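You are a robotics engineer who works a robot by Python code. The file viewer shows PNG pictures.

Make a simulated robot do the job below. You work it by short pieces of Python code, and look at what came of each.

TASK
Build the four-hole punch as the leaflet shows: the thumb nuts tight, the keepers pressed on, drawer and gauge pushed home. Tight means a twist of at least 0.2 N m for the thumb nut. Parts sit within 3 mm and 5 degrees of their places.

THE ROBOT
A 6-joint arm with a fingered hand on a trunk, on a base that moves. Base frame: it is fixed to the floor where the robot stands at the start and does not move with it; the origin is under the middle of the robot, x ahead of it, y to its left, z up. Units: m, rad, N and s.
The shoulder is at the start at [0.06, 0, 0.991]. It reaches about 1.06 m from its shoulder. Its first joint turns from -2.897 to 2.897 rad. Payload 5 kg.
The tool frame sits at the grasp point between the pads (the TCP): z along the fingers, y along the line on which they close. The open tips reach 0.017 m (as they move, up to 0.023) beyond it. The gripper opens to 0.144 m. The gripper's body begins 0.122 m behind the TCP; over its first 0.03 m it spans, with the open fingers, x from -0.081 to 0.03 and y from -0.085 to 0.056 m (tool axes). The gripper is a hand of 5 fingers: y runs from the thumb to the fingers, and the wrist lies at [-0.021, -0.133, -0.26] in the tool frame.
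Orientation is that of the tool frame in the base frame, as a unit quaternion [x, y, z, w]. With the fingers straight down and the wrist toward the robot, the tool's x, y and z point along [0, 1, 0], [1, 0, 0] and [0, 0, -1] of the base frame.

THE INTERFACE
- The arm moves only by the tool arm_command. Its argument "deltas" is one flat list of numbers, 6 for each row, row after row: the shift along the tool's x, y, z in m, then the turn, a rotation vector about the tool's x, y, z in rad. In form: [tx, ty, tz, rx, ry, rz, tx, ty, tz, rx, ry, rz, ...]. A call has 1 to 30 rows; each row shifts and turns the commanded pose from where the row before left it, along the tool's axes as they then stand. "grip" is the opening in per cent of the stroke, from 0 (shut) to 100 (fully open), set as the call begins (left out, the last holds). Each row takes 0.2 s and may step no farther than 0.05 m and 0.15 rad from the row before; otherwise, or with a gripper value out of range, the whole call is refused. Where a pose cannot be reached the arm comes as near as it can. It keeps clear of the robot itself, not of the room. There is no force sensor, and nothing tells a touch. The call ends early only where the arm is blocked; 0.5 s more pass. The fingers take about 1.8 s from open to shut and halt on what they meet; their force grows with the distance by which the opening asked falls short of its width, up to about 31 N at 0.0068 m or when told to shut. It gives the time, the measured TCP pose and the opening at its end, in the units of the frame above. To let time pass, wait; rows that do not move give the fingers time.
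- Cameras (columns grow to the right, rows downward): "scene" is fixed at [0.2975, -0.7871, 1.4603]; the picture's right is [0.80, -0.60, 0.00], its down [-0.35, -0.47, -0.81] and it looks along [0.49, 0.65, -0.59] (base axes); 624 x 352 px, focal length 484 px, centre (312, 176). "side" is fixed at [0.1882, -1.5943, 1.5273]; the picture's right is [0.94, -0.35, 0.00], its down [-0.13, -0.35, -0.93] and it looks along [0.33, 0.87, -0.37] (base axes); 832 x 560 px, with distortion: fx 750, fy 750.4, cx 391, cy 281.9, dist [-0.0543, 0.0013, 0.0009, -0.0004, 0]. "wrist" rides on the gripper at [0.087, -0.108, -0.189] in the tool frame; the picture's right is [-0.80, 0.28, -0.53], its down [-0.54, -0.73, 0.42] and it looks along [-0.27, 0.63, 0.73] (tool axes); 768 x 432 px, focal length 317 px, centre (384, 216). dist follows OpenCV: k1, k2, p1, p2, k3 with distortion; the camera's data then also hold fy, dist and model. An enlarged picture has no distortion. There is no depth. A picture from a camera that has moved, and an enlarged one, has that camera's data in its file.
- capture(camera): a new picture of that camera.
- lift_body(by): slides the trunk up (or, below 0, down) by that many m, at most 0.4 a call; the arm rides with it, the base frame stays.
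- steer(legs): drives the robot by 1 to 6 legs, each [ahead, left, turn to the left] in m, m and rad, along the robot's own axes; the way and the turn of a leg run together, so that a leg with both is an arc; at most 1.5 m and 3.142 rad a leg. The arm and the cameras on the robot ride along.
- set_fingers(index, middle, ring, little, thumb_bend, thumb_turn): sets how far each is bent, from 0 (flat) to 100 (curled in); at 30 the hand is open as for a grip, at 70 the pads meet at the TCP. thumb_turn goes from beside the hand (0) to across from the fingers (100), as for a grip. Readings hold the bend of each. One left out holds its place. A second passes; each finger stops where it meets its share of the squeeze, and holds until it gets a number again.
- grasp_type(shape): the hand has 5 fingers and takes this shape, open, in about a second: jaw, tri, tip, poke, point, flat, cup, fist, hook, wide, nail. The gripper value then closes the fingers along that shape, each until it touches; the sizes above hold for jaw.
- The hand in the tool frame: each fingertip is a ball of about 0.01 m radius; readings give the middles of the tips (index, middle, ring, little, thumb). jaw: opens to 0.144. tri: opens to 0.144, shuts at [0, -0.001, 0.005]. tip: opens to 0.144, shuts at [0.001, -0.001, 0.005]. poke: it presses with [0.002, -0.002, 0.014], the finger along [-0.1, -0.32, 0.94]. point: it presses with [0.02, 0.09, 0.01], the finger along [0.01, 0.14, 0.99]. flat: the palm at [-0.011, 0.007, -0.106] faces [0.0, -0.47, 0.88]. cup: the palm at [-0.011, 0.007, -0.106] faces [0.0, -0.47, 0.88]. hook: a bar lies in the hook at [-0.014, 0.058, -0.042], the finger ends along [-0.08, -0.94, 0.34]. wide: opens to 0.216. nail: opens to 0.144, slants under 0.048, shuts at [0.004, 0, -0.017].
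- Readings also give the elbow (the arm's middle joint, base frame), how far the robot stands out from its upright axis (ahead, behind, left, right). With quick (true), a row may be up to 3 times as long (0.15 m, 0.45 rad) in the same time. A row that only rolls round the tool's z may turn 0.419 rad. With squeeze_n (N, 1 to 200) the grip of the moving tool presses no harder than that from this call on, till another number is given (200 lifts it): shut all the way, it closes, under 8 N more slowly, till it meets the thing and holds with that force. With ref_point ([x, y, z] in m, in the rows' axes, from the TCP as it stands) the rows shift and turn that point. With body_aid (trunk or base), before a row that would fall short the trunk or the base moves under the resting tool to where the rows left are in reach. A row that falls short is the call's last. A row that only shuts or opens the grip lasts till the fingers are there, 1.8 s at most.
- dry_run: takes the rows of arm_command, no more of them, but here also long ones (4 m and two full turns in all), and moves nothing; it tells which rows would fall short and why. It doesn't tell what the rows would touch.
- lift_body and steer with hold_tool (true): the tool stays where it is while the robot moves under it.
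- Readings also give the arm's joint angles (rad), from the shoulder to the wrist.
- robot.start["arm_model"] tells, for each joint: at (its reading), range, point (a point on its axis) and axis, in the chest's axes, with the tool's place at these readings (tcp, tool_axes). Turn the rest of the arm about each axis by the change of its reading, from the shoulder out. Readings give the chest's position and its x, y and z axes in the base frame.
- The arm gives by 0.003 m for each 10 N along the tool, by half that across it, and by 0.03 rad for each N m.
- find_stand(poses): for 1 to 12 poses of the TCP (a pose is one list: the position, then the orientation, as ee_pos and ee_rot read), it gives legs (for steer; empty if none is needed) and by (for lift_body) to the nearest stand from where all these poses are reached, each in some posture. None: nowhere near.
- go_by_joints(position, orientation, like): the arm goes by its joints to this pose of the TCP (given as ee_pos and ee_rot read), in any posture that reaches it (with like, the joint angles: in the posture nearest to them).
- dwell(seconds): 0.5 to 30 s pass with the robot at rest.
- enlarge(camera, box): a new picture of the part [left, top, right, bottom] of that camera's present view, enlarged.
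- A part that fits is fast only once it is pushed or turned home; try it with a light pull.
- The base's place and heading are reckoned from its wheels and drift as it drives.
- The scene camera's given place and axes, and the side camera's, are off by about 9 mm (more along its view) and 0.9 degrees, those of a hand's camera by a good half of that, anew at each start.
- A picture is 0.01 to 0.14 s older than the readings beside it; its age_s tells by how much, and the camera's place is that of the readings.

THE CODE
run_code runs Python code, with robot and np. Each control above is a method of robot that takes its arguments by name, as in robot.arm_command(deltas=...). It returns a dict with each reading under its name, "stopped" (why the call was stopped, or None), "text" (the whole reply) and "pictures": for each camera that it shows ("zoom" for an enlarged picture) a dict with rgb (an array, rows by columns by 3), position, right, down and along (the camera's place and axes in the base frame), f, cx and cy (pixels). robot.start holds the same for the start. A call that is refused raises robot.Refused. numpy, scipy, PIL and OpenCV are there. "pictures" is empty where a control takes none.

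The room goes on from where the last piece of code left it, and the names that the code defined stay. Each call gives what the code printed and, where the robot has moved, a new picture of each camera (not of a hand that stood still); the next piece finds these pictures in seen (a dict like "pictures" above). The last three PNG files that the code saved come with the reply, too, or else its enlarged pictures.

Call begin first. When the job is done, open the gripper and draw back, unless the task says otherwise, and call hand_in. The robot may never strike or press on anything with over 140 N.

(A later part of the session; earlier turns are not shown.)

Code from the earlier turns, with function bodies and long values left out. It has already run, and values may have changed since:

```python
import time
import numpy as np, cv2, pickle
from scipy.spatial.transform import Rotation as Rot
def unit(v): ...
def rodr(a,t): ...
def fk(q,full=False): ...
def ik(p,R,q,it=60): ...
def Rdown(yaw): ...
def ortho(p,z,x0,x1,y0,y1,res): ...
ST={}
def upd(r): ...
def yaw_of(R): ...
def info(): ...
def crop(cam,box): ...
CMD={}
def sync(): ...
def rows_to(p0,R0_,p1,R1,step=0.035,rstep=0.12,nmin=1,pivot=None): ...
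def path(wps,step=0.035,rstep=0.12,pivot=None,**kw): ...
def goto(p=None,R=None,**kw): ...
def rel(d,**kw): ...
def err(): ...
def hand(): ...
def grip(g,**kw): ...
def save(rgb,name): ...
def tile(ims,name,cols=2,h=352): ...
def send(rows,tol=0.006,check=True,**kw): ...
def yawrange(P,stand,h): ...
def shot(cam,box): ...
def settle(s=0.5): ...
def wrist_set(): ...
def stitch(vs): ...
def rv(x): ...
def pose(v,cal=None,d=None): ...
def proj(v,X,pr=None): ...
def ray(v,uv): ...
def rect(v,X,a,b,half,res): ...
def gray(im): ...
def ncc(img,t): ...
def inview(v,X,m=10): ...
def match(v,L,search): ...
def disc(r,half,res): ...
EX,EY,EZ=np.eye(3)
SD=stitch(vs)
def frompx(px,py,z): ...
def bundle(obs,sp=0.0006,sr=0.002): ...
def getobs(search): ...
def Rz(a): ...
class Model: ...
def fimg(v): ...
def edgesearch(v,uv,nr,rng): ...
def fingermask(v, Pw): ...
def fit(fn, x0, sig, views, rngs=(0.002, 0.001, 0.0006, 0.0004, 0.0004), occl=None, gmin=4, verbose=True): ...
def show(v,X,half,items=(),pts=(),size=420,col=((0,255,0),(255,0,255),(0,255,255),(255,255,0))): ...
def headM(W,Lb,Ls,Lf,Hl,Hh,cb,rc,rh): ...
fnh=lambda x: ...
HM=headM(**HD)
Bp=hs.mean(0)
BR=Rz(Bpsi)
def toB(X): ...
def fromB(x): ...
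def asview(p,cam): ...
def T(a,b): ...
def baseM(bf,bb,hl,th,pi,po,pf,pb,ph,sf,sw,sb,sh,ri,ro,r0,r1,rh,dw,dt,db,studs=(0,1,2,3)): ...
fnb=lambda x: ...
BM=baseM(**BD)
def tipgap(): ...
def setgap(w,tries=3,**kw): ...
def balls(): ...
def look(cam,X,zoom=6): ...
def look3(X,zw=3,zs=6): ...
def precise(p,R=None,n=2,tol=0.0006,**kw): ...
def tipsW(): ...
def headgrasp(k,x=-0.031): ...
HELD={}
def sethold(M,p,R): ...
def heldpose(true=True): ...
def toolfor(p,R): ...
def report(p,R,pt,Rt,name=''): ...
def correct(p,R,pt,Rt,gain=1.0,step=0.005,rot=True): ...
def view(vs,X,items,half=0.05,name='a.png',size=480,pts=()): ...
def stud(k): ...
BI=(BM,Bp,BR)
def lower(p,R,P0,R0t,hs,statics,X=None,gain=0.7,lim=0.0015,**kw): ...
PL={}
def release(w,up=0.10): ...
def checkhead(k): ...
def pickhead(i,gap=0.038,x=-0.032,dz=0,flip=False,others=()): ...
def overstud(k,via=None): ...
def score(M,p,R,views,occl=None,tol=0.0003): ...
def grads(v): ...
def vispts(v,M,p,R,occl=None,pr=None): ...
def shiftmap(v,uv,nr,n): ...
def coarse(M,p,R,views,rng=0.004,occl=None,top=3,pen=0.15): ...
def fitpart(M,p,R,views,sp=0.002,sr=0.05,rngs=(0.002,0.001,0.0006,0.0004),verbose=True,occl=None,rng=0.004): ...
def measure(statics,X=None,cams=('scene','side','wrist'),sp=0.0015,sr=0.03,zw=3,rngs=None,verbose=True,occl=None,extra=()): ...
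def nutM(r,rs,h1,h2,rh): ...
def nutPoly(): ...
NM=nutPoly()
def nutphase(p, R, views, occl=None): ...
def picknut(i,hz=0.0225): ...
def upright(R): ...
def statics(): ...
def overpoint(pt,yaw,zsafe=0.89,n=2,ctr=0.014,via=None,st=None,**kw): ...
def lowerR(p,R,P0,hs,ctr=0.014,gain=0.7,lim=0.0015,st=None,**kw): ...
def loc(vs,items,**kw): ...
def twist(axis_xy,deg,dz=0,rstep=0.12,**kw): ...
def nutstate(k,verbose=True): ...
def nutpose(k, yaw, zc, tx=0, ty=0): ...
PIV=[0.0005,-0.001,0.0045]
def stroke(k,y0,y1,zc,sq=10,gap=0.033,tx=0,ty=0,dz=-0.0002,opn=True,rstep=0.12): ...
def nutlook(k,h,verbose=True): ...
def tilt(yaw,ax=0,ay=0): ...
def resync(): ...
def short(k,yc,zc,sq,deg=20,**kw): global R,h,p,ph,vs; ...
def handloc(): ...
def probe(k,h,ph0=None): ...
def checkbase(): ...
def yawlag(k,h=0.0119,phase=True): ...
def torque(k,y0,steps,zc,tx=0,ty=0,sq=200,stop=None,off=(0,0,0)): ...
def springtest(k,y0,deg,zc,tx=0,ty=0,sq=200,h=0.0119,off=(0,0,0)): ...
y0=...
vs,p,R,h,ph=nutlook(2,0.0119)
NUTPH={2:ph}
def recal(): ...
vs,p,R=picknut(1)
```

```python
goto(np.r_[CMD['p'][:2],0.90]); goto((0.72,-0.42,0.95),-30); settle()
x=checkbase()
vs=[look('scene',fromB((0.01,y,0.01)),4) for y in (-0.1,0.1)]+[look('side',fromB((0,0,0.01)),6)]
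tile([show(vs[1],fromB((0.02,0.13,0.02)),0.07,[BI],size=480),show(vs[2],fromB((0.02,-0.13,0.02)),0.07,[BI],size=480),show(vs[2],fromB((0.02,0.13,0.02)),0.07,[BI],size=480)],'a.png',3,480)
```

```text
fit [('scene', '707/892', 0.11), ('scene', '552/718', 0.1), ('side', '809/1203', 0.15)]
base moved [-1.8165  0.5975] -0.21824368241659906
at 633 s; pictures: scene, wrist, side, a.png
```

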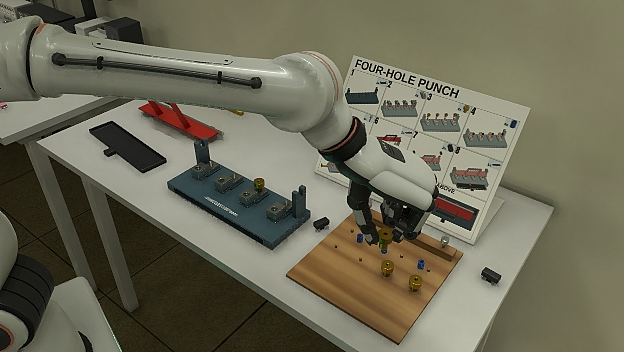

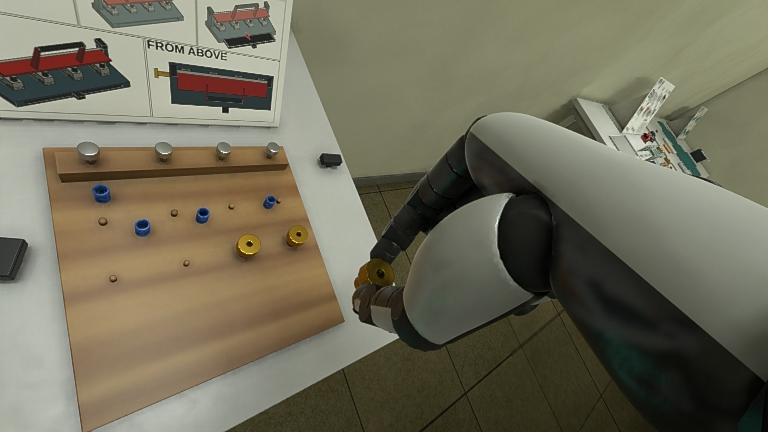

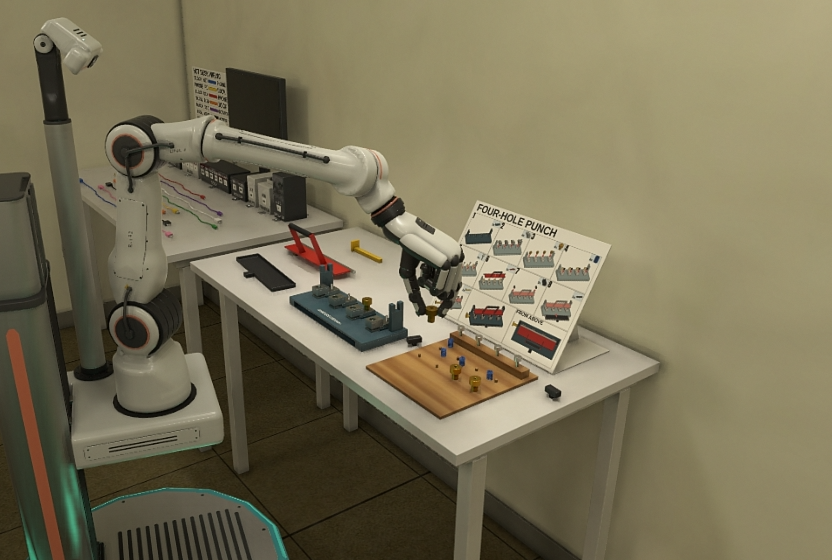

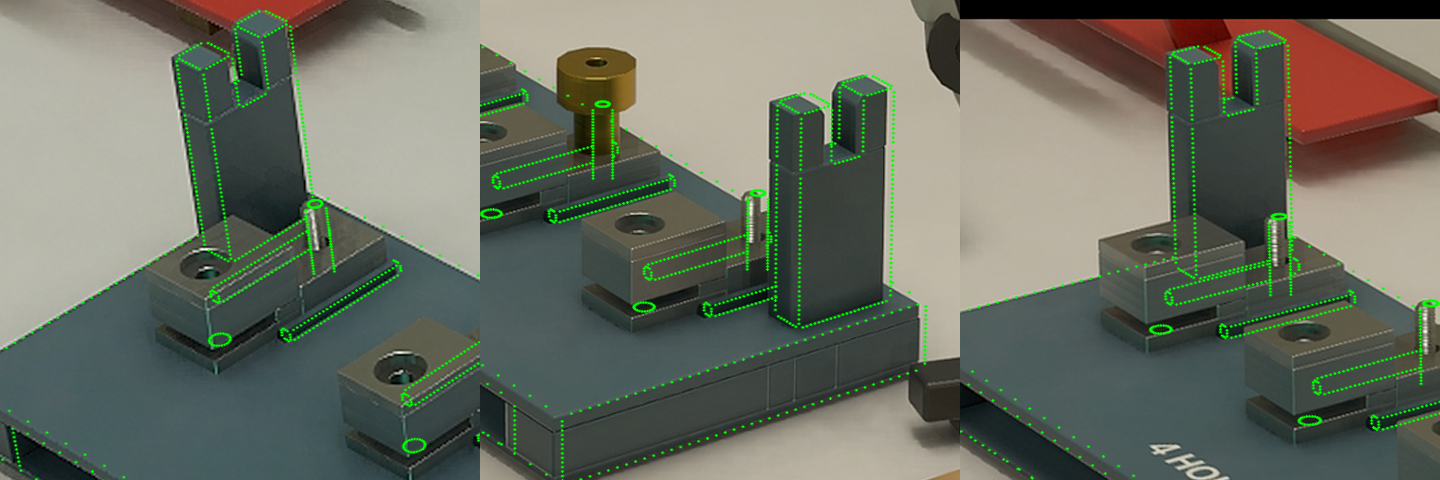

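```python
Bp0=Bp.copy(); BR0=BR.copy()
def movebase(x):
    global Bp,BR,BI
    D=Rz(x[2]); n=Bp+np.r_[x[:2],0]
    for k,(M,p,R) in list(PL.items()): PL[k]=(M,n+D@(p-Bp),D@R)
    Bp=n; BR=D@BR; BI=(BM,Bp,BR)
def baseviews(): return [look('scene',fromB((0.01,y,0.015)),6) for y in (-0.12,0,0.12)]+[look('side',fromB((0,y,0.015)),6) for y in(-0.04,0.04)]
def rebase(vs=None,rngs=(0.002,0.001,0.0006,0.0004)):
    vs=baseviews() if vs is None else vs
    fn=lambda x:(BM,Bp+np.r_[x[:2],0],Rz(x[2])@BR)
    x=fit(fn,np.zeros(3),[0.003,0.003,0.02],vs,rngs=rngs,occl=list(PL.values()),verbose=False); movebase(x)
    print('base step',(x[:2]*1000).round(2),round(np.degrees(x[2]),2),'total',((Bp-Bp0)[:2]*1000).round(2),score(*BI,vs,list(PL.values()))); return vs
movebase(x); PL['nut2']=(NM,stud(2)+[0,0,0.0118],PL['nut2'][2])
vb_=rebase()
for k in range(4):
    p_,R_=fitpart(HM,stud(k),BR,vb_,sp=[0.0007,0.0007,0],sr=[0,0,0.01],rng=0.001,occl=[BI,PL['nut2']],verbose=False); report(p_,R_,stud(k),BR,'head%d'%k); PL['head%d'%k]=(HM,p_,R_)
vs,p,R=overpoint(stud(1)+[0,0,0.030],-30,n=2,via=[((0.72,-0.2,0.92),-30)])
vs,p,R=lowerR(p,R,stud(1),[0.027,0.0235,0.020])
view(vs,p+[0,0,0.008],[(NM,p,R)],half=0.035,size=360)
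```

```text
base step [-0.03  0.09] -0.0 total [-1.84  0.69] (np.int64(3113), np.int64(4013))
head0 off (back,left,up) mm [ 0.4  -0.73  0.  ] deg [0.   0.   0.03]
head1 off (back,left,up) mm [ 0.44 -0.39  0.  ] deg [ 0.    0.   -0.34]
head2 off (back,left,up) mm [-0.41 -0.63  0.  ] deg [ 0.    0.   -1.27]
head3 off (back,left,up) mm [ 0.52 -0.75  0.  ] deg [ 0.    0.   -0.18]
 loc d [ 0.87 -0.6   1.04] [ 0.05  0.13 -0.17] 895/1339
 fit 293/367
 off (back,left,up) mm [ 0.61 -1.09  9.6 ] deg [ 0.04  0.01 -0.  ]
 loc d [-0.13 -1.05 -0.09] [ 0.07  0.15 -0.12] 823/1229
 fit 302/359
 off (back,left,up) mm [ 0.34 -1.14  1.27] deg [ 0.02 -0.01  0.  ]
h=27.0 off (back,left,up) mm [-0.65 -0.43 -0.21] deg [-0.33 -0.11 -0.  ]
     lag [ 0.4 -0.6  1.8] held [ 0.1 -0.8 26.7]
h=23.5 off (back,left,up) mm [0.23 0.5  0.49] deg [-0.36 -0.29 -0.  ]
     lag [ 0.5 -0.1  2.3] held [ 0.4 -0.9 26.8]
h=20.0 off (back,left,up) mm [ 0.14  0.47 -0.55] deg [-0.57 -0.2   0.  ]
     lag [0.5 0.3 1.8] held [ 0.3 -0.8 26.8]
at 644 s; pictures: scene, wrist, side, a.png
```

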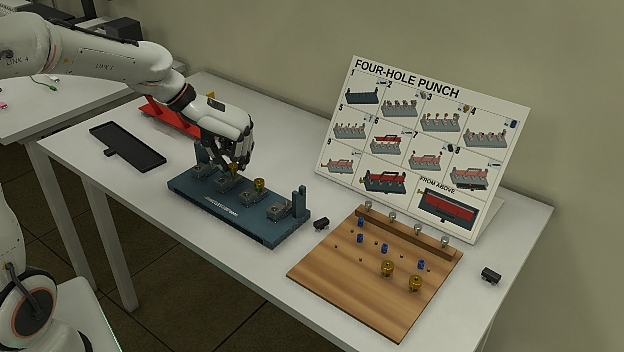

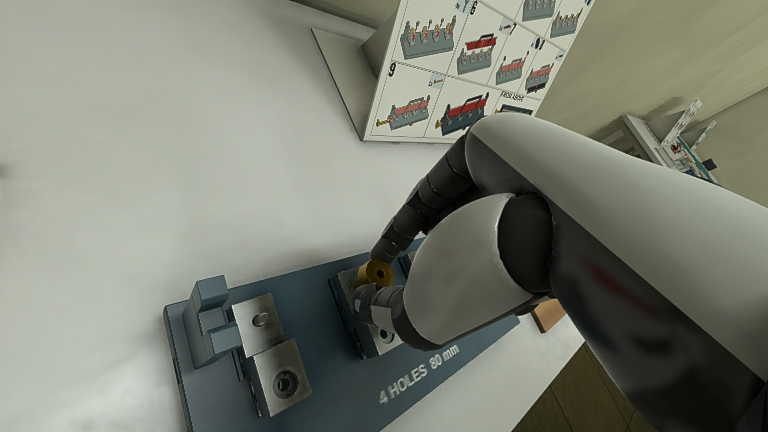

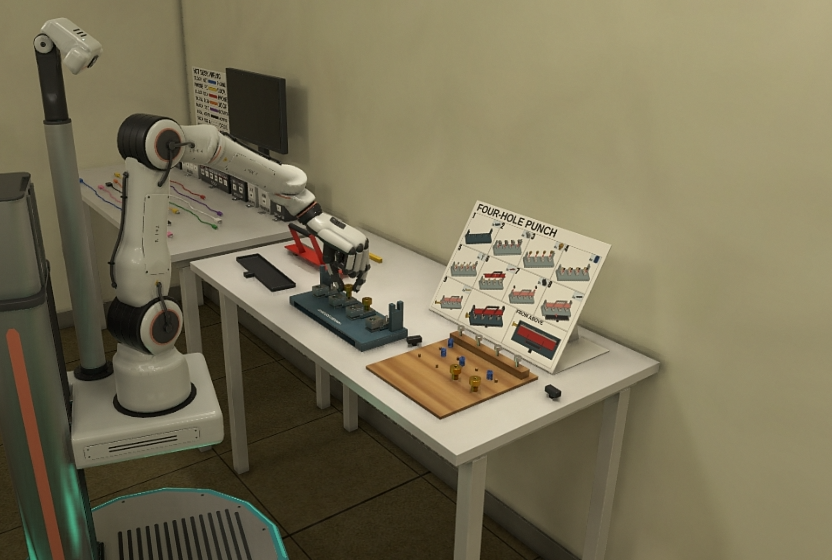

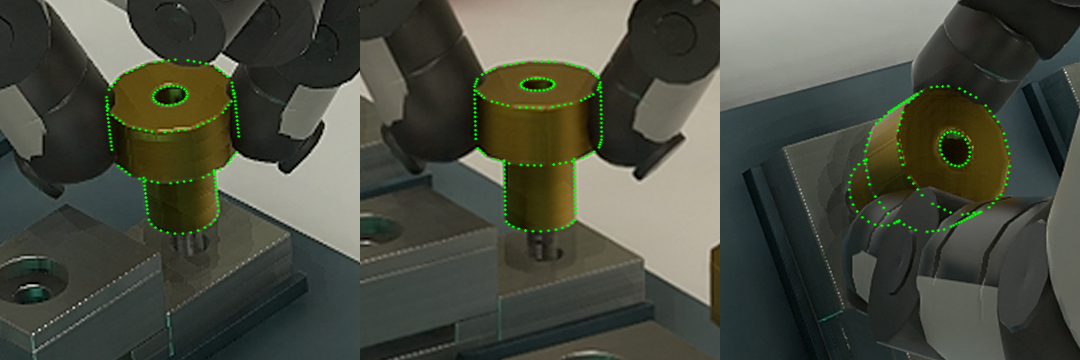

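```python
for k in range(4):
    M_,p_,R_=PL['head%d'%k]; PL['head%d'%k]=(M_,p_+BR@[0,0.0006,0],R_)
twist(CMD['p']+CMD['R']@HELD['p']+(ST['tp']-CMD['p'])*0,-12); settle(); vs,p,R=nutstate(1)
vs,p,R=lowerR(p,R,stud(1),[0.017,0.015])
twist(CMD['p']+CMD['R']@HELD['p'],-63); settle(); vs,p,R=nutstate(1)
rel([0,0,0.003]); settle(); vs,p,R=nutstate(1)
rel([0,0,-0.002]); settle(); vs,p,R=nutstate(1)
view(vs,p+[0,0,0.008],[(NM,p,R)],half=0.035,size=300)
```

```text
nut [-0.42  0.21 18.94] tilt 0.9 yaw -42.2 held [ 0.3 -0.5 27. ] lag [-0.2  0.2  1.5] (np.int64(296), np.int64(368))
h=17.0 off (back,left,up) mm [ 0.31 -0.33  0.89] deg [-0.67 -0.31  0.  ]
     lag [ 0.3 -0.2  2.4] held [ 0.4 -0.6 27. ]
h=15.0 off (back,left,up) mm [-0.01 -0.18  0.73] deg [-0.09 -0.19  0.  ]
     lag [ 0.4 -0.5  2.9] held [ 0.4 -0.8 26.7]
nut [-0.15 -0.62 15.88] tilt 1.4 yaw -105.0 held [ 0.7 -0.4 26.3] lag [ 0.1 -0.5  2.6] (np.int64(143), np.int64(194))
nut [-0.16 -0.51 15.94] tilt 1.3 yaw -104.8 held [ 0.7 -0.6 27.1] lag [ 0.1 -0.5  0.4] (np.int64(143), np.int64(196))
nut [-0.11 -0.51 15.87] tilt 1.4 yaw -104.8 held [ 0.6 -0.6 26.7] lag [ 0.2 -0.6  2. ] (np.int64(142), np.int64(197))
at 652 s; pictures: scene, wrist, side, a.png
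```

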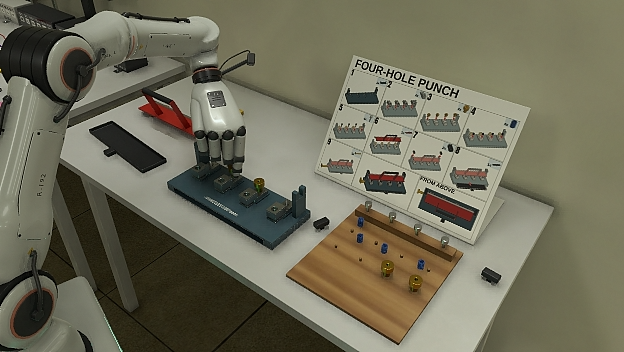

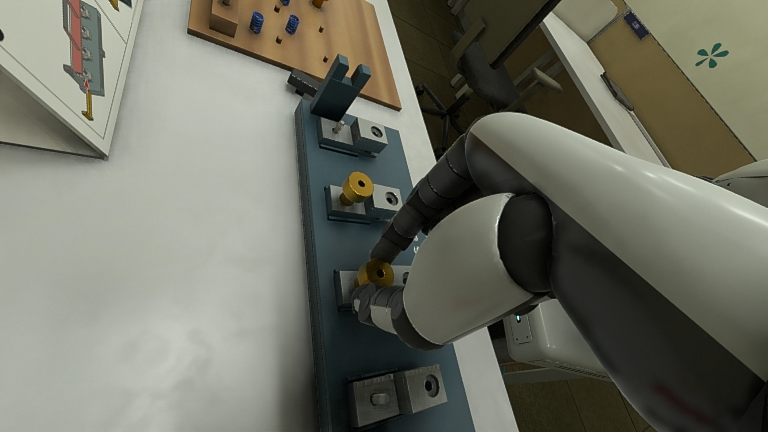

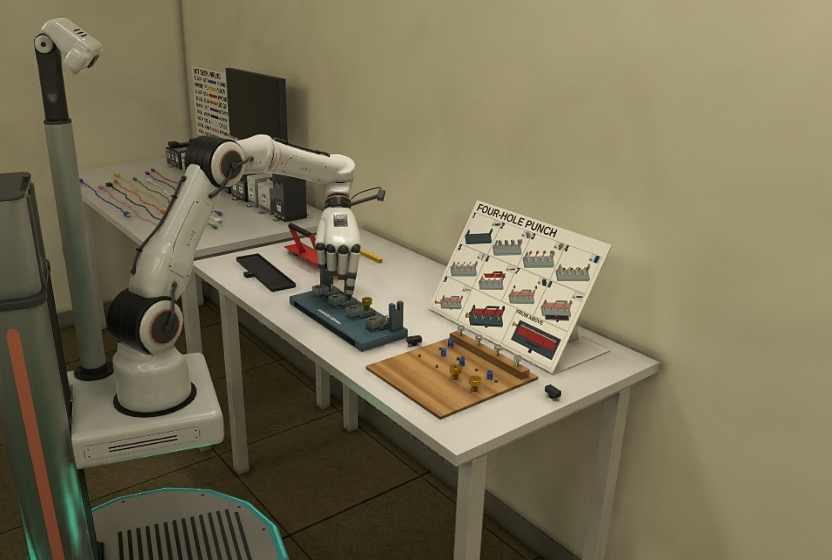

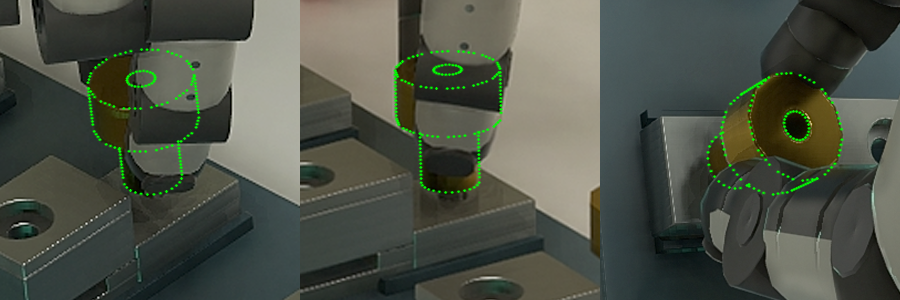

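```python
grip(0.033/0.144*100); vs,p,R,h,ph=nutlook(1,0.0158); resync()
def rundown(k,y0,y1,zoff=0.022,zmin=0,hend=0.01215,nb=8,sq=10,**kw):
    global vs,p,R,h,ph
    per=(y0-y1)/360*0.001*0.92
    for b in range(nb):
        n=int(np.clip(np.ceil((h-hend)/per),0,4))
        if n==0: break
        for i in range(n): o_=stroke(k,y0,y1,max(h+zoff-per*i,zmin),sq=sq,**kw)
        h0=h; vs,p,R,h,ph=nutlook(k,h-per*n); resync()
        if n>=3 and h0-h<0.3*per*n: print('little progress'); break
t0=time.time(); rundown(1,-45,-105); print(time.time()-t0)
view(vs,p+[0,0,0.014],[(NM,p,R)],half=0.035,size=300)
```

```text
nut [-0.01  0.   15.95] phase 18.9 (0.068) fit 19.1 yaw -104.85 cmd -104.99 in tool [ 0.1 -0.2  5.1] lag [ 0.4 -0.5  2.4] 176/237
nut [ 0.04 -0.02 15.46] phase 15.2 (0.088) fit 15.6 yaw -105.10 cmd -105.00 in tool [ 1.3 -1.2  3.7] lag [-0.8 -0.  -0.7] 154/209
nut [-0.13 -0.11 14.61] phase 3.9 (0.080) fit 4.2 yaw -105.05 cmd -105.00 in tool [ 0.8 -1.4  5.6] lag [-0.5 -0.5  0.9] 145/186
nut [-0.12 -0.18 14.1 ] phase 13.5 (0.051) fit 14.2 yaw -105.03 cmd -105.00 in tool [ 0.3 -0.3  5.8] lag [0.3 0.5 1.5] 158/216
nut [ 0.08  0.08 13.55] phase 0.7 (0.058) fit 0.4 yaw -105.03 cmd -105.00 in tool [ 0.6 -1.2  4.9] lag [-0.1 -0.1  0.5] 163/205
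nut [-0.02  0.04 12.78] phase 13.6 (0.092) fit 14.1 yaw -105.08 cmd -105.00 in tool [ 0.5 -0.7  5.5] lag [0.1 0.3 0.9] 145/194
nut [-0.   -0.02 12.31] phase 15.9 (0.071) fit 16.5 yaw -104.82 cmd -105.00 in tool [ 0.9 -1.5  5.7] lag [-0.5 -0.4  1.3] 168/230
nut [ 0.13  0.13 12.19] phase 29.6 (0.039) fit 0.9 yaw -105.14 cmd -105.00 in tool [ 0.4 -0.6  5.1] lag [0.2 0.5 0.9] 143/194
nut [ 0.01  0.11 12.11] phase 21.9 (0.080) fit 23.4 yaw -105.04 cmd -105.00 in tool [ 1.2 -0.9  4. ] lag [-0.7  0.3 -0.4] 151/194
240.30338191986084
at 859 s; pictures: scene, wrist, side, a.png
```

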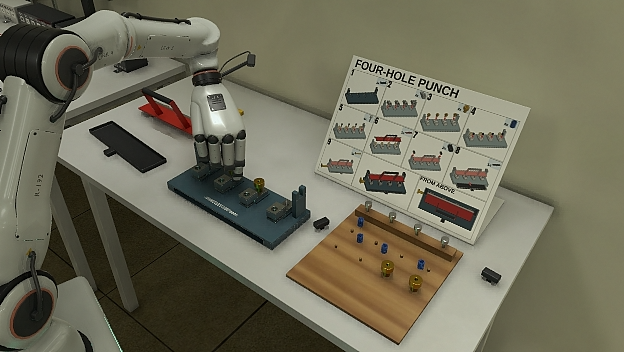

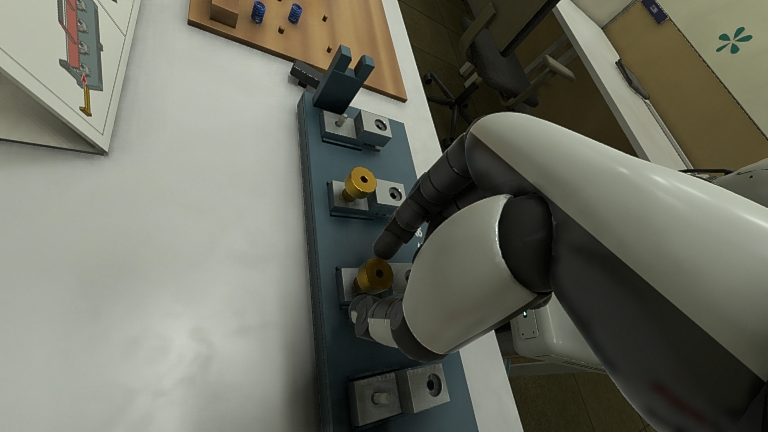

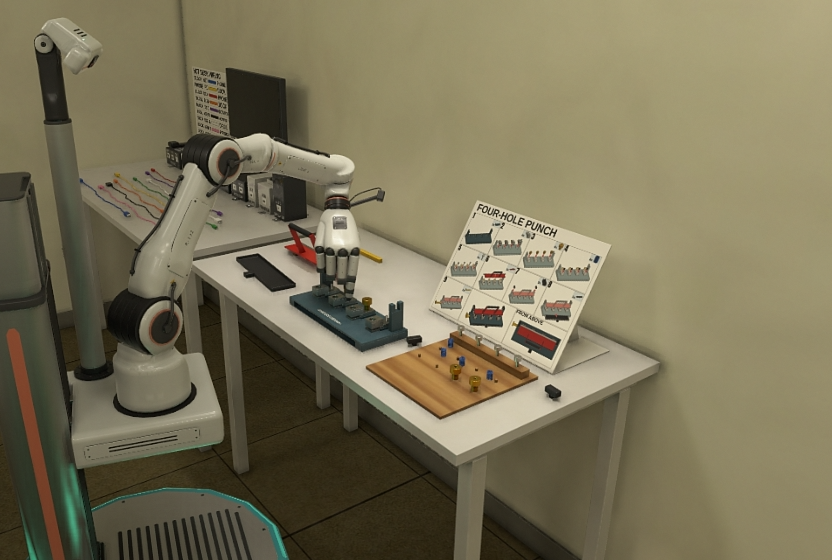

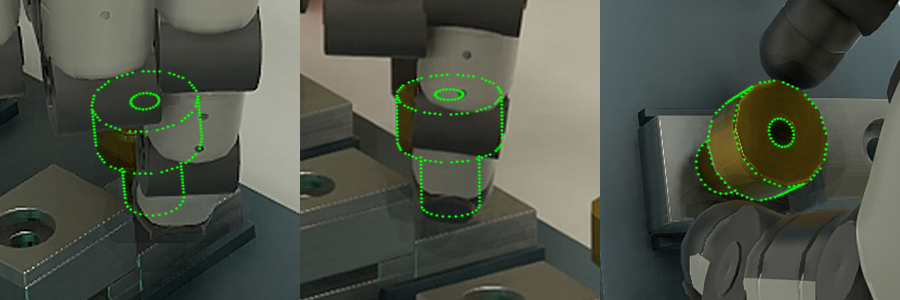

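```python
def tighten(k,yc,zc,deg=20,n=10,goal=0.33,**kw):
    global ph
    tot=0; hits=0
    for i in range(n):
        y0=ph+30*np.round((yc-ph)/30); ph,T_,d=springtest(k,y0,deg,zc,**kw); tot+=d; print('    total %.0f'%tot)
        hits=hits+1 if T_>=goal else 0
        if hits>=2 or (hits and d<2): break
tighten(1,-62,0.034,n=12)
save(np.zeros((8,8,3)),'a.png')
```

```text
sq 200 twist 20: nut 25.8->21.8->14.2 lag 0.75 released -0.06 => 0.47 Nm [ 3.  -0.3 -1. ] [ 4.5 14.5  4.8] [  0.5 -20.9   4.1]
    total 12
sq 200 twist 20: nut 14.2->14.0->14.1 lag -0.39 released -0.35 => -0.02 Nm [ 0.  -0.4 -0.2] [ 1.1 17.3  5.5] [ -1.5 -19.1   3.2]
    total 12
SHORT [ 5.9125  0.6852 -1.3792] [-0.2348 -0.1027  0.8402] t: 883.7
ee_pos: [0.7096, 0.0508, 0.8111]
ee_rot: [0.999, -0.044, 0.001, 0.002]
gripper_width: 0.0165
shape: tip
bend: [67.0, 100.0, 100.0, 100.0, 64.0, 100.0]
fingertips: [[0.003, 0.0152, 0.0046], [-0.0118, -0.0025, -0.0837], [-0.0345, -0.0069, -0.0941], [-0.0518, -0.0081, -0.1001], [-0.0023, -0.01
Traceback (most recent call last):
  File "code61", line 9, in <module>
    tighten(1,-62,0.034,n=12)
    ~~~~~~~^^^^^^^^^^^^^^^^^^
  File "code61", line 6, in tighten
    y0=ph+30*np.round((yc-ph)/30); ph,T_,d=springtest(k,y0,deg,zc,**kw); tot+=d; print('    total %.0f'%tot)
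                                           ~~~~~~~~~~^^^^^^^^^^^^^^^^^^
  File "code55", line 7, in springtest
    go(y0-deg); a1,ph1,l1=yawlag(k,h); f=np.array(ST['r']['fingertips'])*1000
    ~~^^^^^^^^
  File "code55", line 4, in go
    p_,R_=nutpose(k,y,zc,tx,ty); goto(p_+np.array(off),R_,pivot=PIV,rstep=0.06)
                                 ~~~~^^^^^^^^^^^^^^^^^^^^^^^^^^^^^^^^^^^^^^^^^^
RuntimeError: stopped
at 884 s; pictures: scene, wrist, side, 1881_zoom.png, 1882_zoom.png, 1883_zoom.png
```

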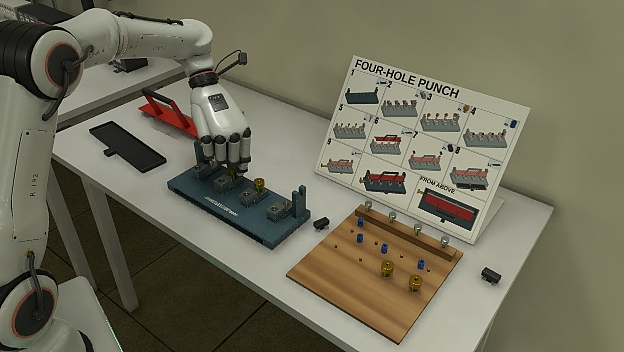

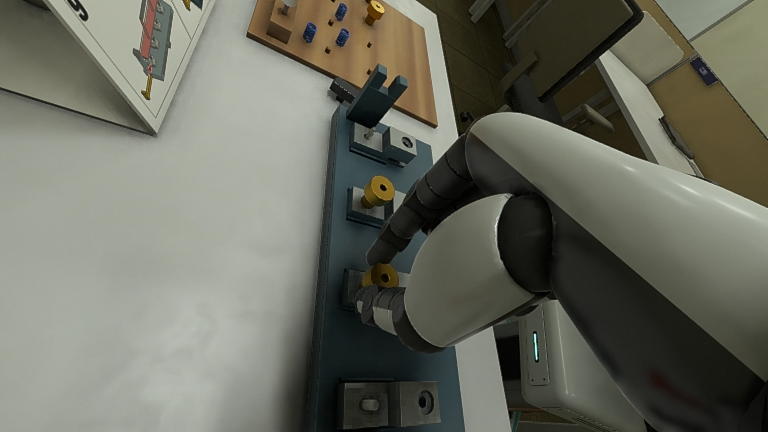

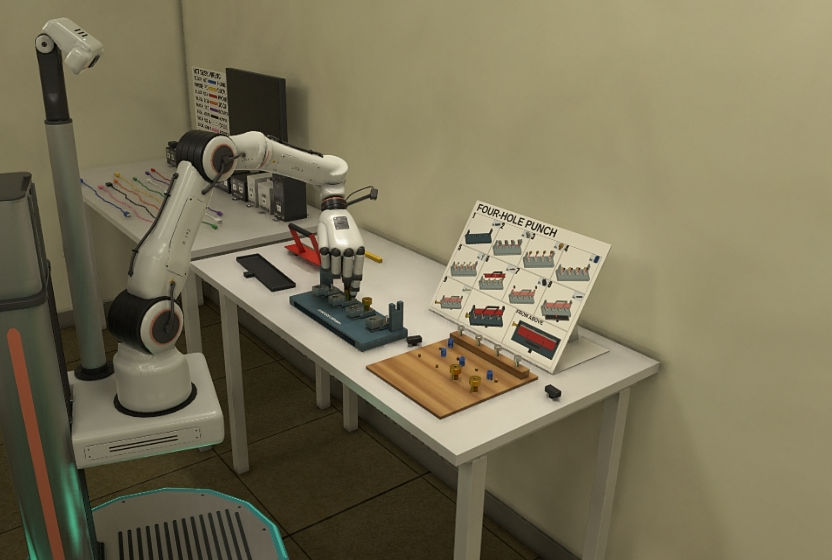

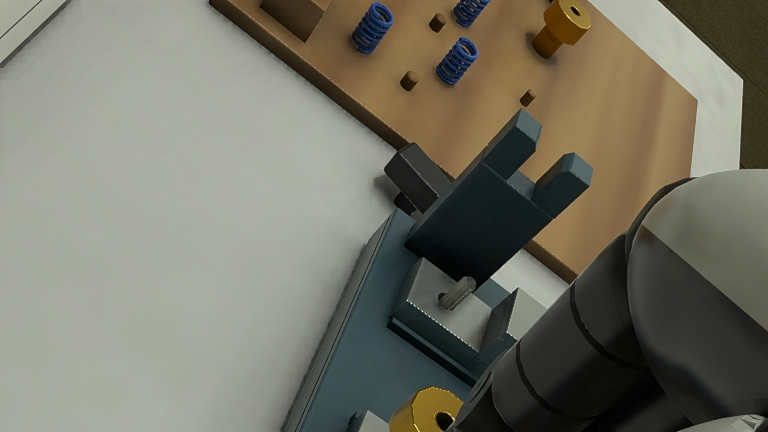

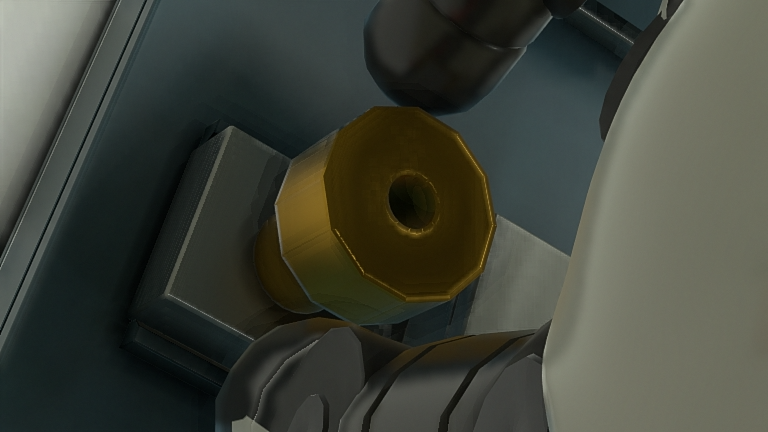

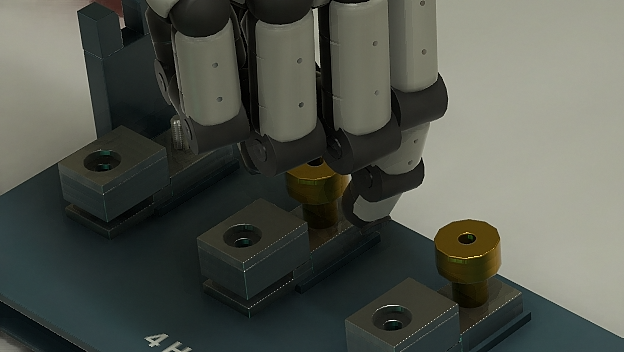

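```python
grip(0.036/0.144*100,tol=0.02); settle(); sync(); rel([0,0,0.045],step=0.008); goto(CMD['p']+[0,0,0.02],-55)
upd(robot.grasp_type(shape='tri')); setgap(0.034); hand()
vb_=rebase()
PIV=[0.0,0.0015,0.0045]
def nutpose(k,yaw,zc,tx=0,ty=0):
    R=tilt(yaw,tx,ty); return stud(k)+[0,0,zc]-R@np.array(PIV),R
goto(*nutpose(1,-42,0.055)); vs,p,R,h,ph=nutlook(1,0.0119); resync()
goto(*nutpose(1,-42,0.0355),step=0.006); vs,p,R,h,ph=nutlook(1,0.0119); resync()
goto(*nutpose(1,-42,0.0355)); grip(0,squeeze_n=20); vs,p,R,h,ph=nutlook(1,0.0119); hand()
view(vs,p+[0,0,0.02],[(NM,p,R)],half=0.04,size=450)
```

```text
w 0.0327 bend [61.0, 61.0, 95.0, 96.0, 61.0, 100.0] idx [0.0122, 0.0266, 0.0061] mid [-0.0118, 0.0269, 0.0048] th [-0.0003, -0.0276, 0.0042]
base step [-0.05 -0.06] 0.0 total [-1.89  0.62] (np.int64(2923), np.int64(3963))
nut [-0.12 -0.14 11.81] phase 14.0 (0.075) fit 14.0 yaw -42.66 cmd -42.00 in tool [ 1.3  1.3 26.1] lag [-0.8 -1.2  0.4] 338/385
nut [-0.28 -0.1  11.78] phase 13.6 (0.084) fit 14.2 yaw -42.18 cmd -42.00 in tool [-0.   1.6  5.3] lag [-0.3 -0.1 -1. ] 313/410
nut [-0.11 -0.18 11.78] phase 13.0 (0.048) fit 13.7 yaw -41.70 cmd -42.00 in tool [-0.6  1.6  6.5] lag [0.2 0.2 0.3] 238/305
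w 0.0138 bend [66.0, 66.0, 100.0, 100.0, 66.0, 100.0] idx [0.0121, 0.016, 0.0057] mid [-0.0131, 0.0181, 0.0055] th [0.001, -0.0193, 0.0046]
at 898 s; pictures: scene, wrist, side, a.png
```

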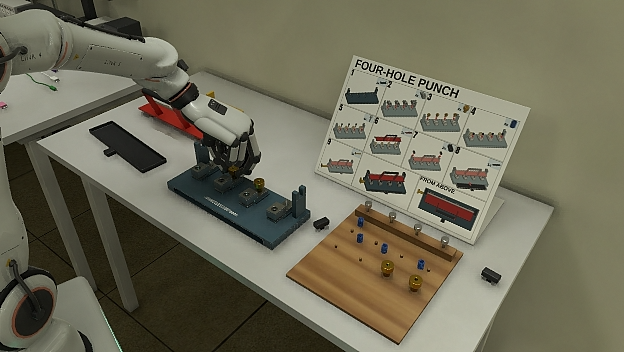

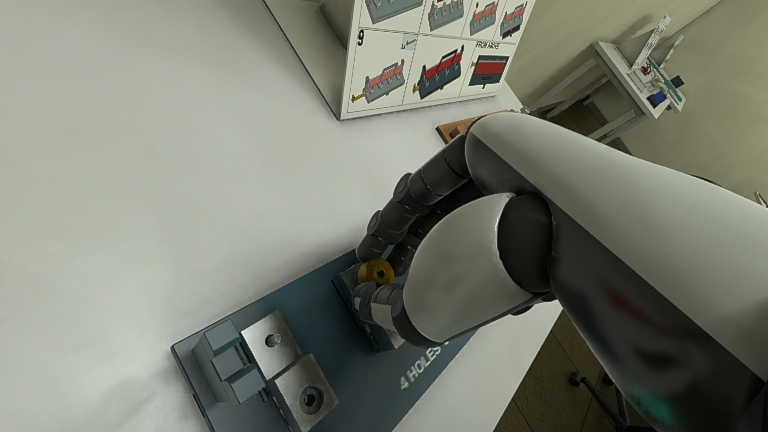

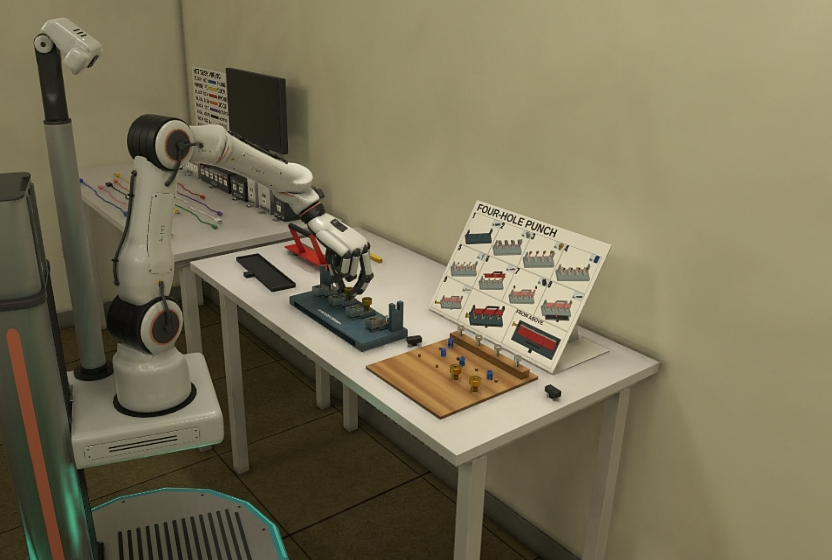

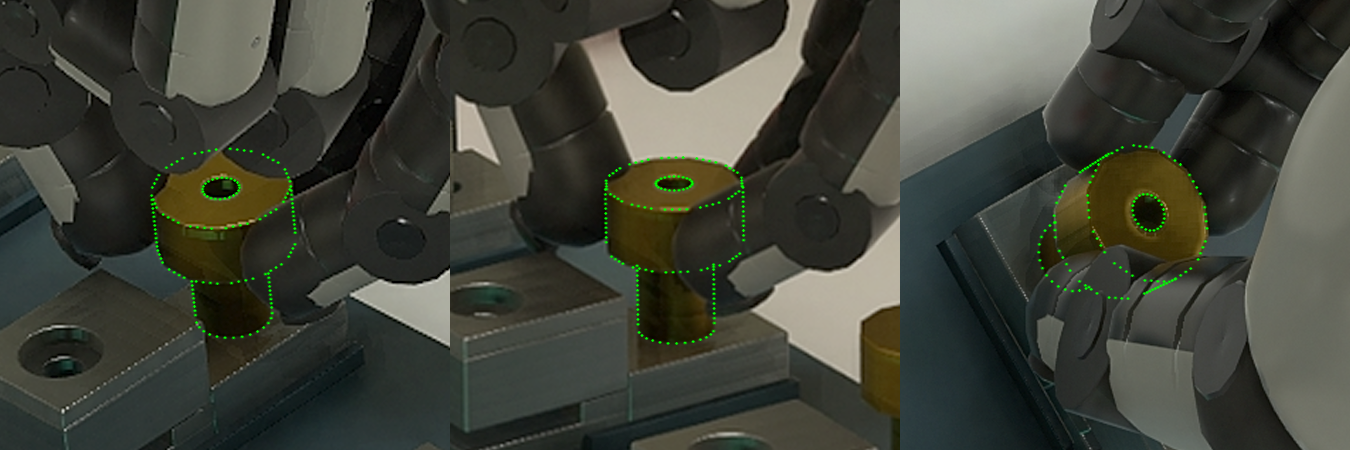

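```python
def stepped(k,y0,steps,zc,tx=0,ty=0,sq=200,h=0.0119,gap=0.030,stall=None,centre=True):
    def go(y): goto(*nutpose(k,y,zc,tx,ty),pivot=PIV,rstep=0.06,tol=0.009)
    if ST['r']['gripper_width']>0.024:
        go(y0+3); go(y0); yawlag(k,h,False); resync(); go(y0)
        aF,phF,lF=yawlag(k,h)
    else: phF=None
    grip(0,squeeze_n=sq); a,ph0,l=yawlag(k,h); tot=0 if phF is None else (phF-ph0+15)%30-15; out=['closed: nut %.1f lag %.2f'%(tot,a)]
    for s in steps:
        go(y0-s); a,ph,l=yawlag(k,h); d=(ph0-ph+8)%30-8; tot+=d; ph0=ph; f=np.array(ST['r']['fingertips'])*1000; lt=CMD['R'].T@l
        out.append(' hand %d nut %.1f lag %.2f'%(s,tot,a)+' tool-lag %s x: %.1f %.1f %.1f'%(lt.round(1),f[0,0],f[1,0],f[4,0]))
        if np.linalg.norm(l[:2])>4.5 or (stall and s-tot>stall): break
    grip(gap/0.144*100,tol=0.012); a2,ph,l2=yawlag(k,h); tot+=(ph0-ph+15)%30-15
    print('\n'.join(out)); print('released: nut %.1f phase %.1f lag %.2f => %.2f Nm'%(tot,ph,a2,np.radians(a-a2)/0.03),'tool-lag',(CMD['R'].T@l2).round(1)); resync()
    return tot,np.radians(a-a2)/0.03,ph
stepped(1,-42,[6,12,18,24,30],0.0355)
stepped(1,-42,[6,12,18,24,30],0.0355)
save(np.zeros((8,8,3)),'a.png')
```

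```text
closed: nut 0.0 lag 0.12
 hand 6 nut -0.0 lag 0.31 tool-lag [ 0.6 -0.4  0.4] x: 11.3 -12.7 -0.7
 hand 12 nut 0.3 lag 0.44 tool-lag [ 1.2 -0.2  0.5] x: 12.4 -12.7 -2.9
 hand 18 nut 1.1 lag 0.77 tool-lag [ 0.7 -0.7  0.2] x: 13.6 -12.1 -2.3
 hand 24 nut 3.7 lag 1.17 tool-lag [ 0.9 -0.6  0.4] x: 12.6 -12.8 -2.8
 hand 30 nut 10.5 lag 0.93 tool-lag [ 1.1 -0.7  0.1] x: 12.6 -12.7 0.0
released: nut 8.7 phase 5.6 lag 0.34 => 0.35 Nm tool-lag [ 0.5 -0.3 -0.1]
closed: nut -1.0 lag 0.28
 hand 6 nut 0.0 lag 0.49 tool-lag [1.  0.3 0.1] x: 13.2 -12.2 0.7
 hand 12 nut 1.2 lag 0.57 tool-lag [ 1.1  0.2 -0. ] x: 13.2 -11.7 -2.5
 hand 18 nut 0.6 lag 0.27 tool-lag [-0.5 -0.1  0.1] x: 13.2 -11.8 -1.1
 hand 24 nut 1.4 lag 0.83 tool-lag [0.2 0.2 0.2] x: 12.2 -11.8 -2.1
 hand 30 nut 2.8 lag 0.92 tool-lag [ 0.7  0.1 -0.1] x: 12.2 -12.3 -1.3
released: nut 1.8 phase 3.5 lag 0.38 => 0.31 Nm tool-lag [ 0.1 -0.4 -0.3]
at 922 s; pictures: scene, wrist, side, a.png
```

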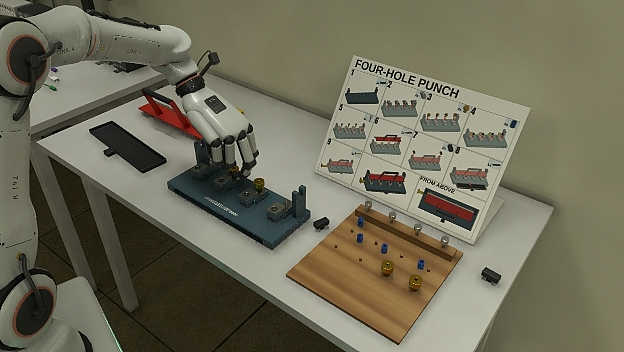

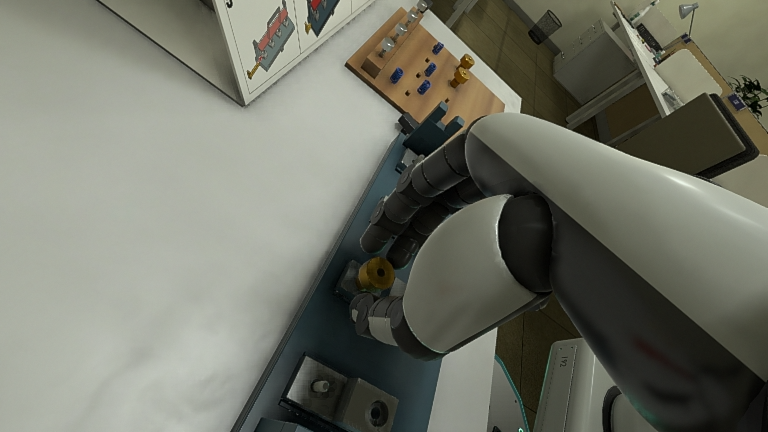

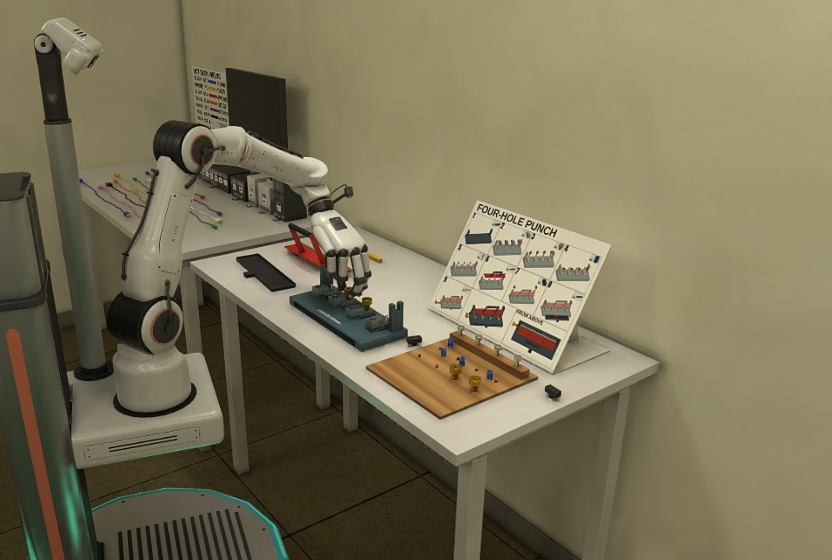

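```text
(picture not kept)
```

```python
tot,T_,ph=stepped(1,-44,[10,17,24,31],0.0365)
vs,p,R,h,ph=nutlook(1,0.0119); resync(); PL['nut1']=(NM,stud(1)+[0,0,0.0118],R); NUTPH[1]=ph
rel([0,0,0.03],step=0.008); del PL['nut2']
goto(*nutpose(2,-42,0.066)); goto(*nutpose(2,-42,0.052)); vs,p,R,h,ph=nutlook(2,0.0119); resync()
goto(*nutpose(2,-42,0.036),step=0.006)
tot,T_,ph=stepped(2,-44,[10,17,24,31],0.036)
tot,T_,ph=stepped(2,-44,[10,17,24,31],0.036)
save(np.zeros((8,8,3)),'a.png')
```

```text
closed: nut 2.0 lag 0.01
 hand 10 nut 1.5 lag 0.52 tool-lag [0.9 0.3 0.6] x: 11.9 -12.4 -0.6
 hand 17 nut 1.0 lag 0.66 tool-lag [ 0.7 -0.2  0.7] x: 12.1 -12.7 -1.9
 hand 24 nut 1.1 lag 0.85 tool-lag [ 0.7 -0.4  0.8] x: 12.6 -12.7 -0.7
 hand 31 nut 3.3 lag 1.05 tool-lag [ 1.3 -0.4  0.6] x: 11.4 -12.7 -2.4
released: nut 1.7 phase 2.1 lag 0.40 => 0.38 Nm tool-lag [-0.1  0.4  0.2]
nut [-0.12 -0.27 11.92] phase 1.9 (0.058) fit 1.7 yaw -74.59 cmd -74.60 in tool [-0.4  1.3  7.1] lag [0.4 0.1 0.2] 234/291
nut [-0.06 -0.09 11.76] phase 9.8 (0.083) fit 9.5 yaw -42.05 cmd -42.00 in tool [ 0.3  1.5 22.5] lag [-0.1 -0.2 -0.2] 325/373
closed: nut 0.4 lag -0.05
 hand 10 nut 0.6 lag 0.27 tool-lag [ 0.4 -0.9  0.4] x: 13.7 -11.6 -1.1
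 hand 17 nut 0.5 lag 0.93 tool-lag [ 1.  -1.2  1.1] x: 13.7 -13.0 -3.5
 hand 24 nut 5.6 lag 1.10 tool-lag [ 1.2 -1.1  1.5] x: 12.5 -13.0 -3.4
 hand 31 nut 15.4 lag 0.71 tool-lag [3.2 2.  1.3] x: 12.4 -12.9 16.3
released: nut 11.3 phase 28.8 lag 0.41 => 0.18 Nm tool-lag [ 0.6 -0.3  0.5]
closed: nut -0.2 lag -0.04
 hand 10 nut 0.5 lag 0.16 tool-lag [ 1.6 -1.2  0.1] x: 11.6 -12.4 -2.0
 hand 17 nut 0.8 lag 0.28 tool-lag [ 1.3 -1.2  0.8] x: 12.6 -12.6 -3.6
 hand 24 nut 1.6 lag 0.39 tool-lag [ 1.6 -1.4  0.9] x: 12.6 -12.3 -3.8
 hand 31 nut 3.9 lag 1.05 tool-lag [ 1.9 -1.8  1. ] x: 12.9 -13.9 -2.7
released: nut 3.6 phase 25.8 lag 0.09 => 0.56 Nm tool-lag [ 1.1 -0.5  0.2]
at 968 s; pictures: scene, wrist, side, a.png
```

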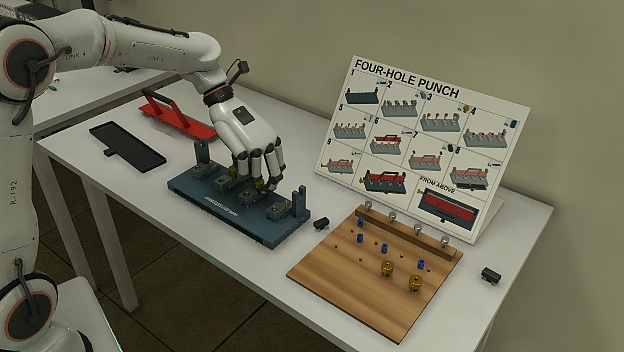

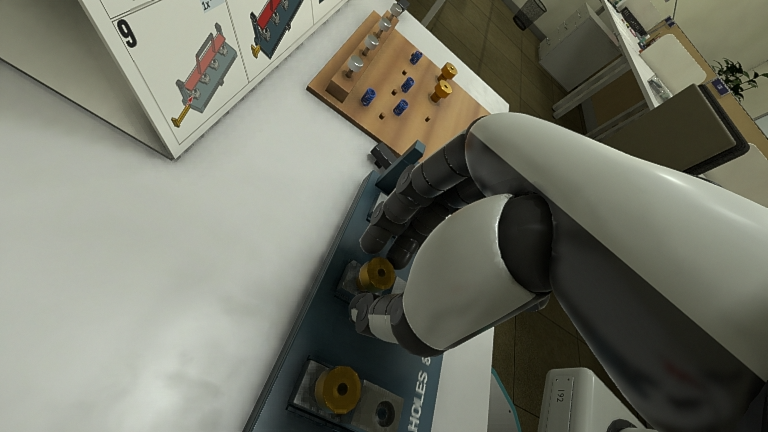

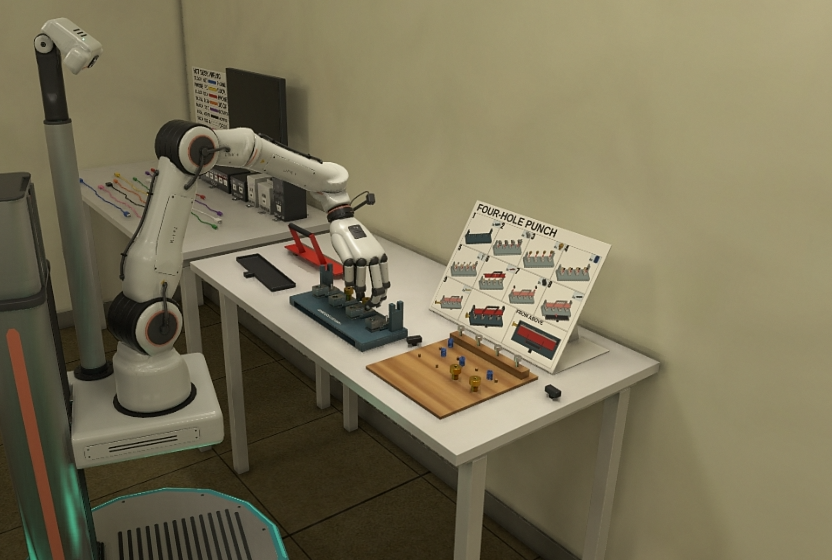

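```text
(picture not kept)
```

```python
vs,p,R,h,ph=nutlook(2,0.0119); resync(); PL['nut2']=(NM,stud(2)+[0,0,0.0118],R); NUTPH[2]=ph
rel([0,0,0.03],step=0.008); rel([0,0,0.06]); goto((0.72,-0.25,0.96),-20); settle(); sync()
Cs=pose(SD)[0]; dray=unit(CMD['p']-Cs)
def gridview(v,a,b,c0,hx,hy,res=0.00025):
    im=rect(v,c0,a,b,(hx,hy),res); im=(255*(im/255.)**0.7).astype(np.uint8); H,W=im.shape[:2]
    return im
def outline(axis):
    c=ST['p']+ST['R']@[0,0,-0.04]; v=look('side',c,6); a=ST['R'][:,axis]; b=ST['R'][:,2]
    im=gridview(v,a,b,c,0.085,0.065).copy(); H,W=im.shape[:2]
    for t in range(-80,81,10):
        x=W//2+t*4; cv2.line(im,(x,0),(x,H),(0,255,255) if t%50 else (255,255,0),1); cv2.putText(im,str(t),(x+1,H-4),0,0.35,(255,0,0),1)
    for t in range(-100,21,10):
        y=H//2+(t+40)*4; cv2.line(im,(0,y),(W,y),(0,255,255) if t%50 else (255,255,0),1); cv2.putText(im,str(t),(1,y-2),0,0.35,(255,0,0),1)
    return cv2.addWeighted(im,0.45,gridview(v,a,b,c,0.085,0.065),0.55,0)
zt=unit(-EZ-dray*(-EZ@dray)); ims=[]
RA=np.c_[dray,np.cross(zt,dray),zt]; RB=np.c_[np.cross(dray,zt),dray,zt]
goto(None,RA); setgap(0.020); hand(); ims.append(outline(1))
upd(robot.grasp_type(shape='tip')); setgap(0.022); hand(); ims.append(outline(1))
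goto(None,RB); settle(); ims.append(outline(0))
upd(robot.grasp_type(shape='tri')); setgap(0.020); ims.append(outline(0))
tile(ims,'a.png',2,521)
```

```text
nut [-0.01 -0.1  11.79] phase 26.1 (0.068) fit 26.6 yaw -74.88 cmd -74.91 in tool [-1.1  2.2  6.5] lag [ 0.  0. -0.] 221/305
w 0.0191 bend [64.0, 64.0, 95.0, 96.0, 65.0, 100.0] idx [0.0122, 0.0202, 0.0058] mid [-0.0123, 0.0201, 0.0044] th [-0.0006, -0.0208, 0.0046]
w 0.0213 bend [64.0, 93.0, 95.0, 96.0, 64.0, 100.0] idx [0.0003, 0.0201, 0.006] mid [-0.012, -0.0054, -0.0657] th [0.0003, -0.0236, 0.0042]
at 988 s; pictures: scene, wrist, side, a.png
```

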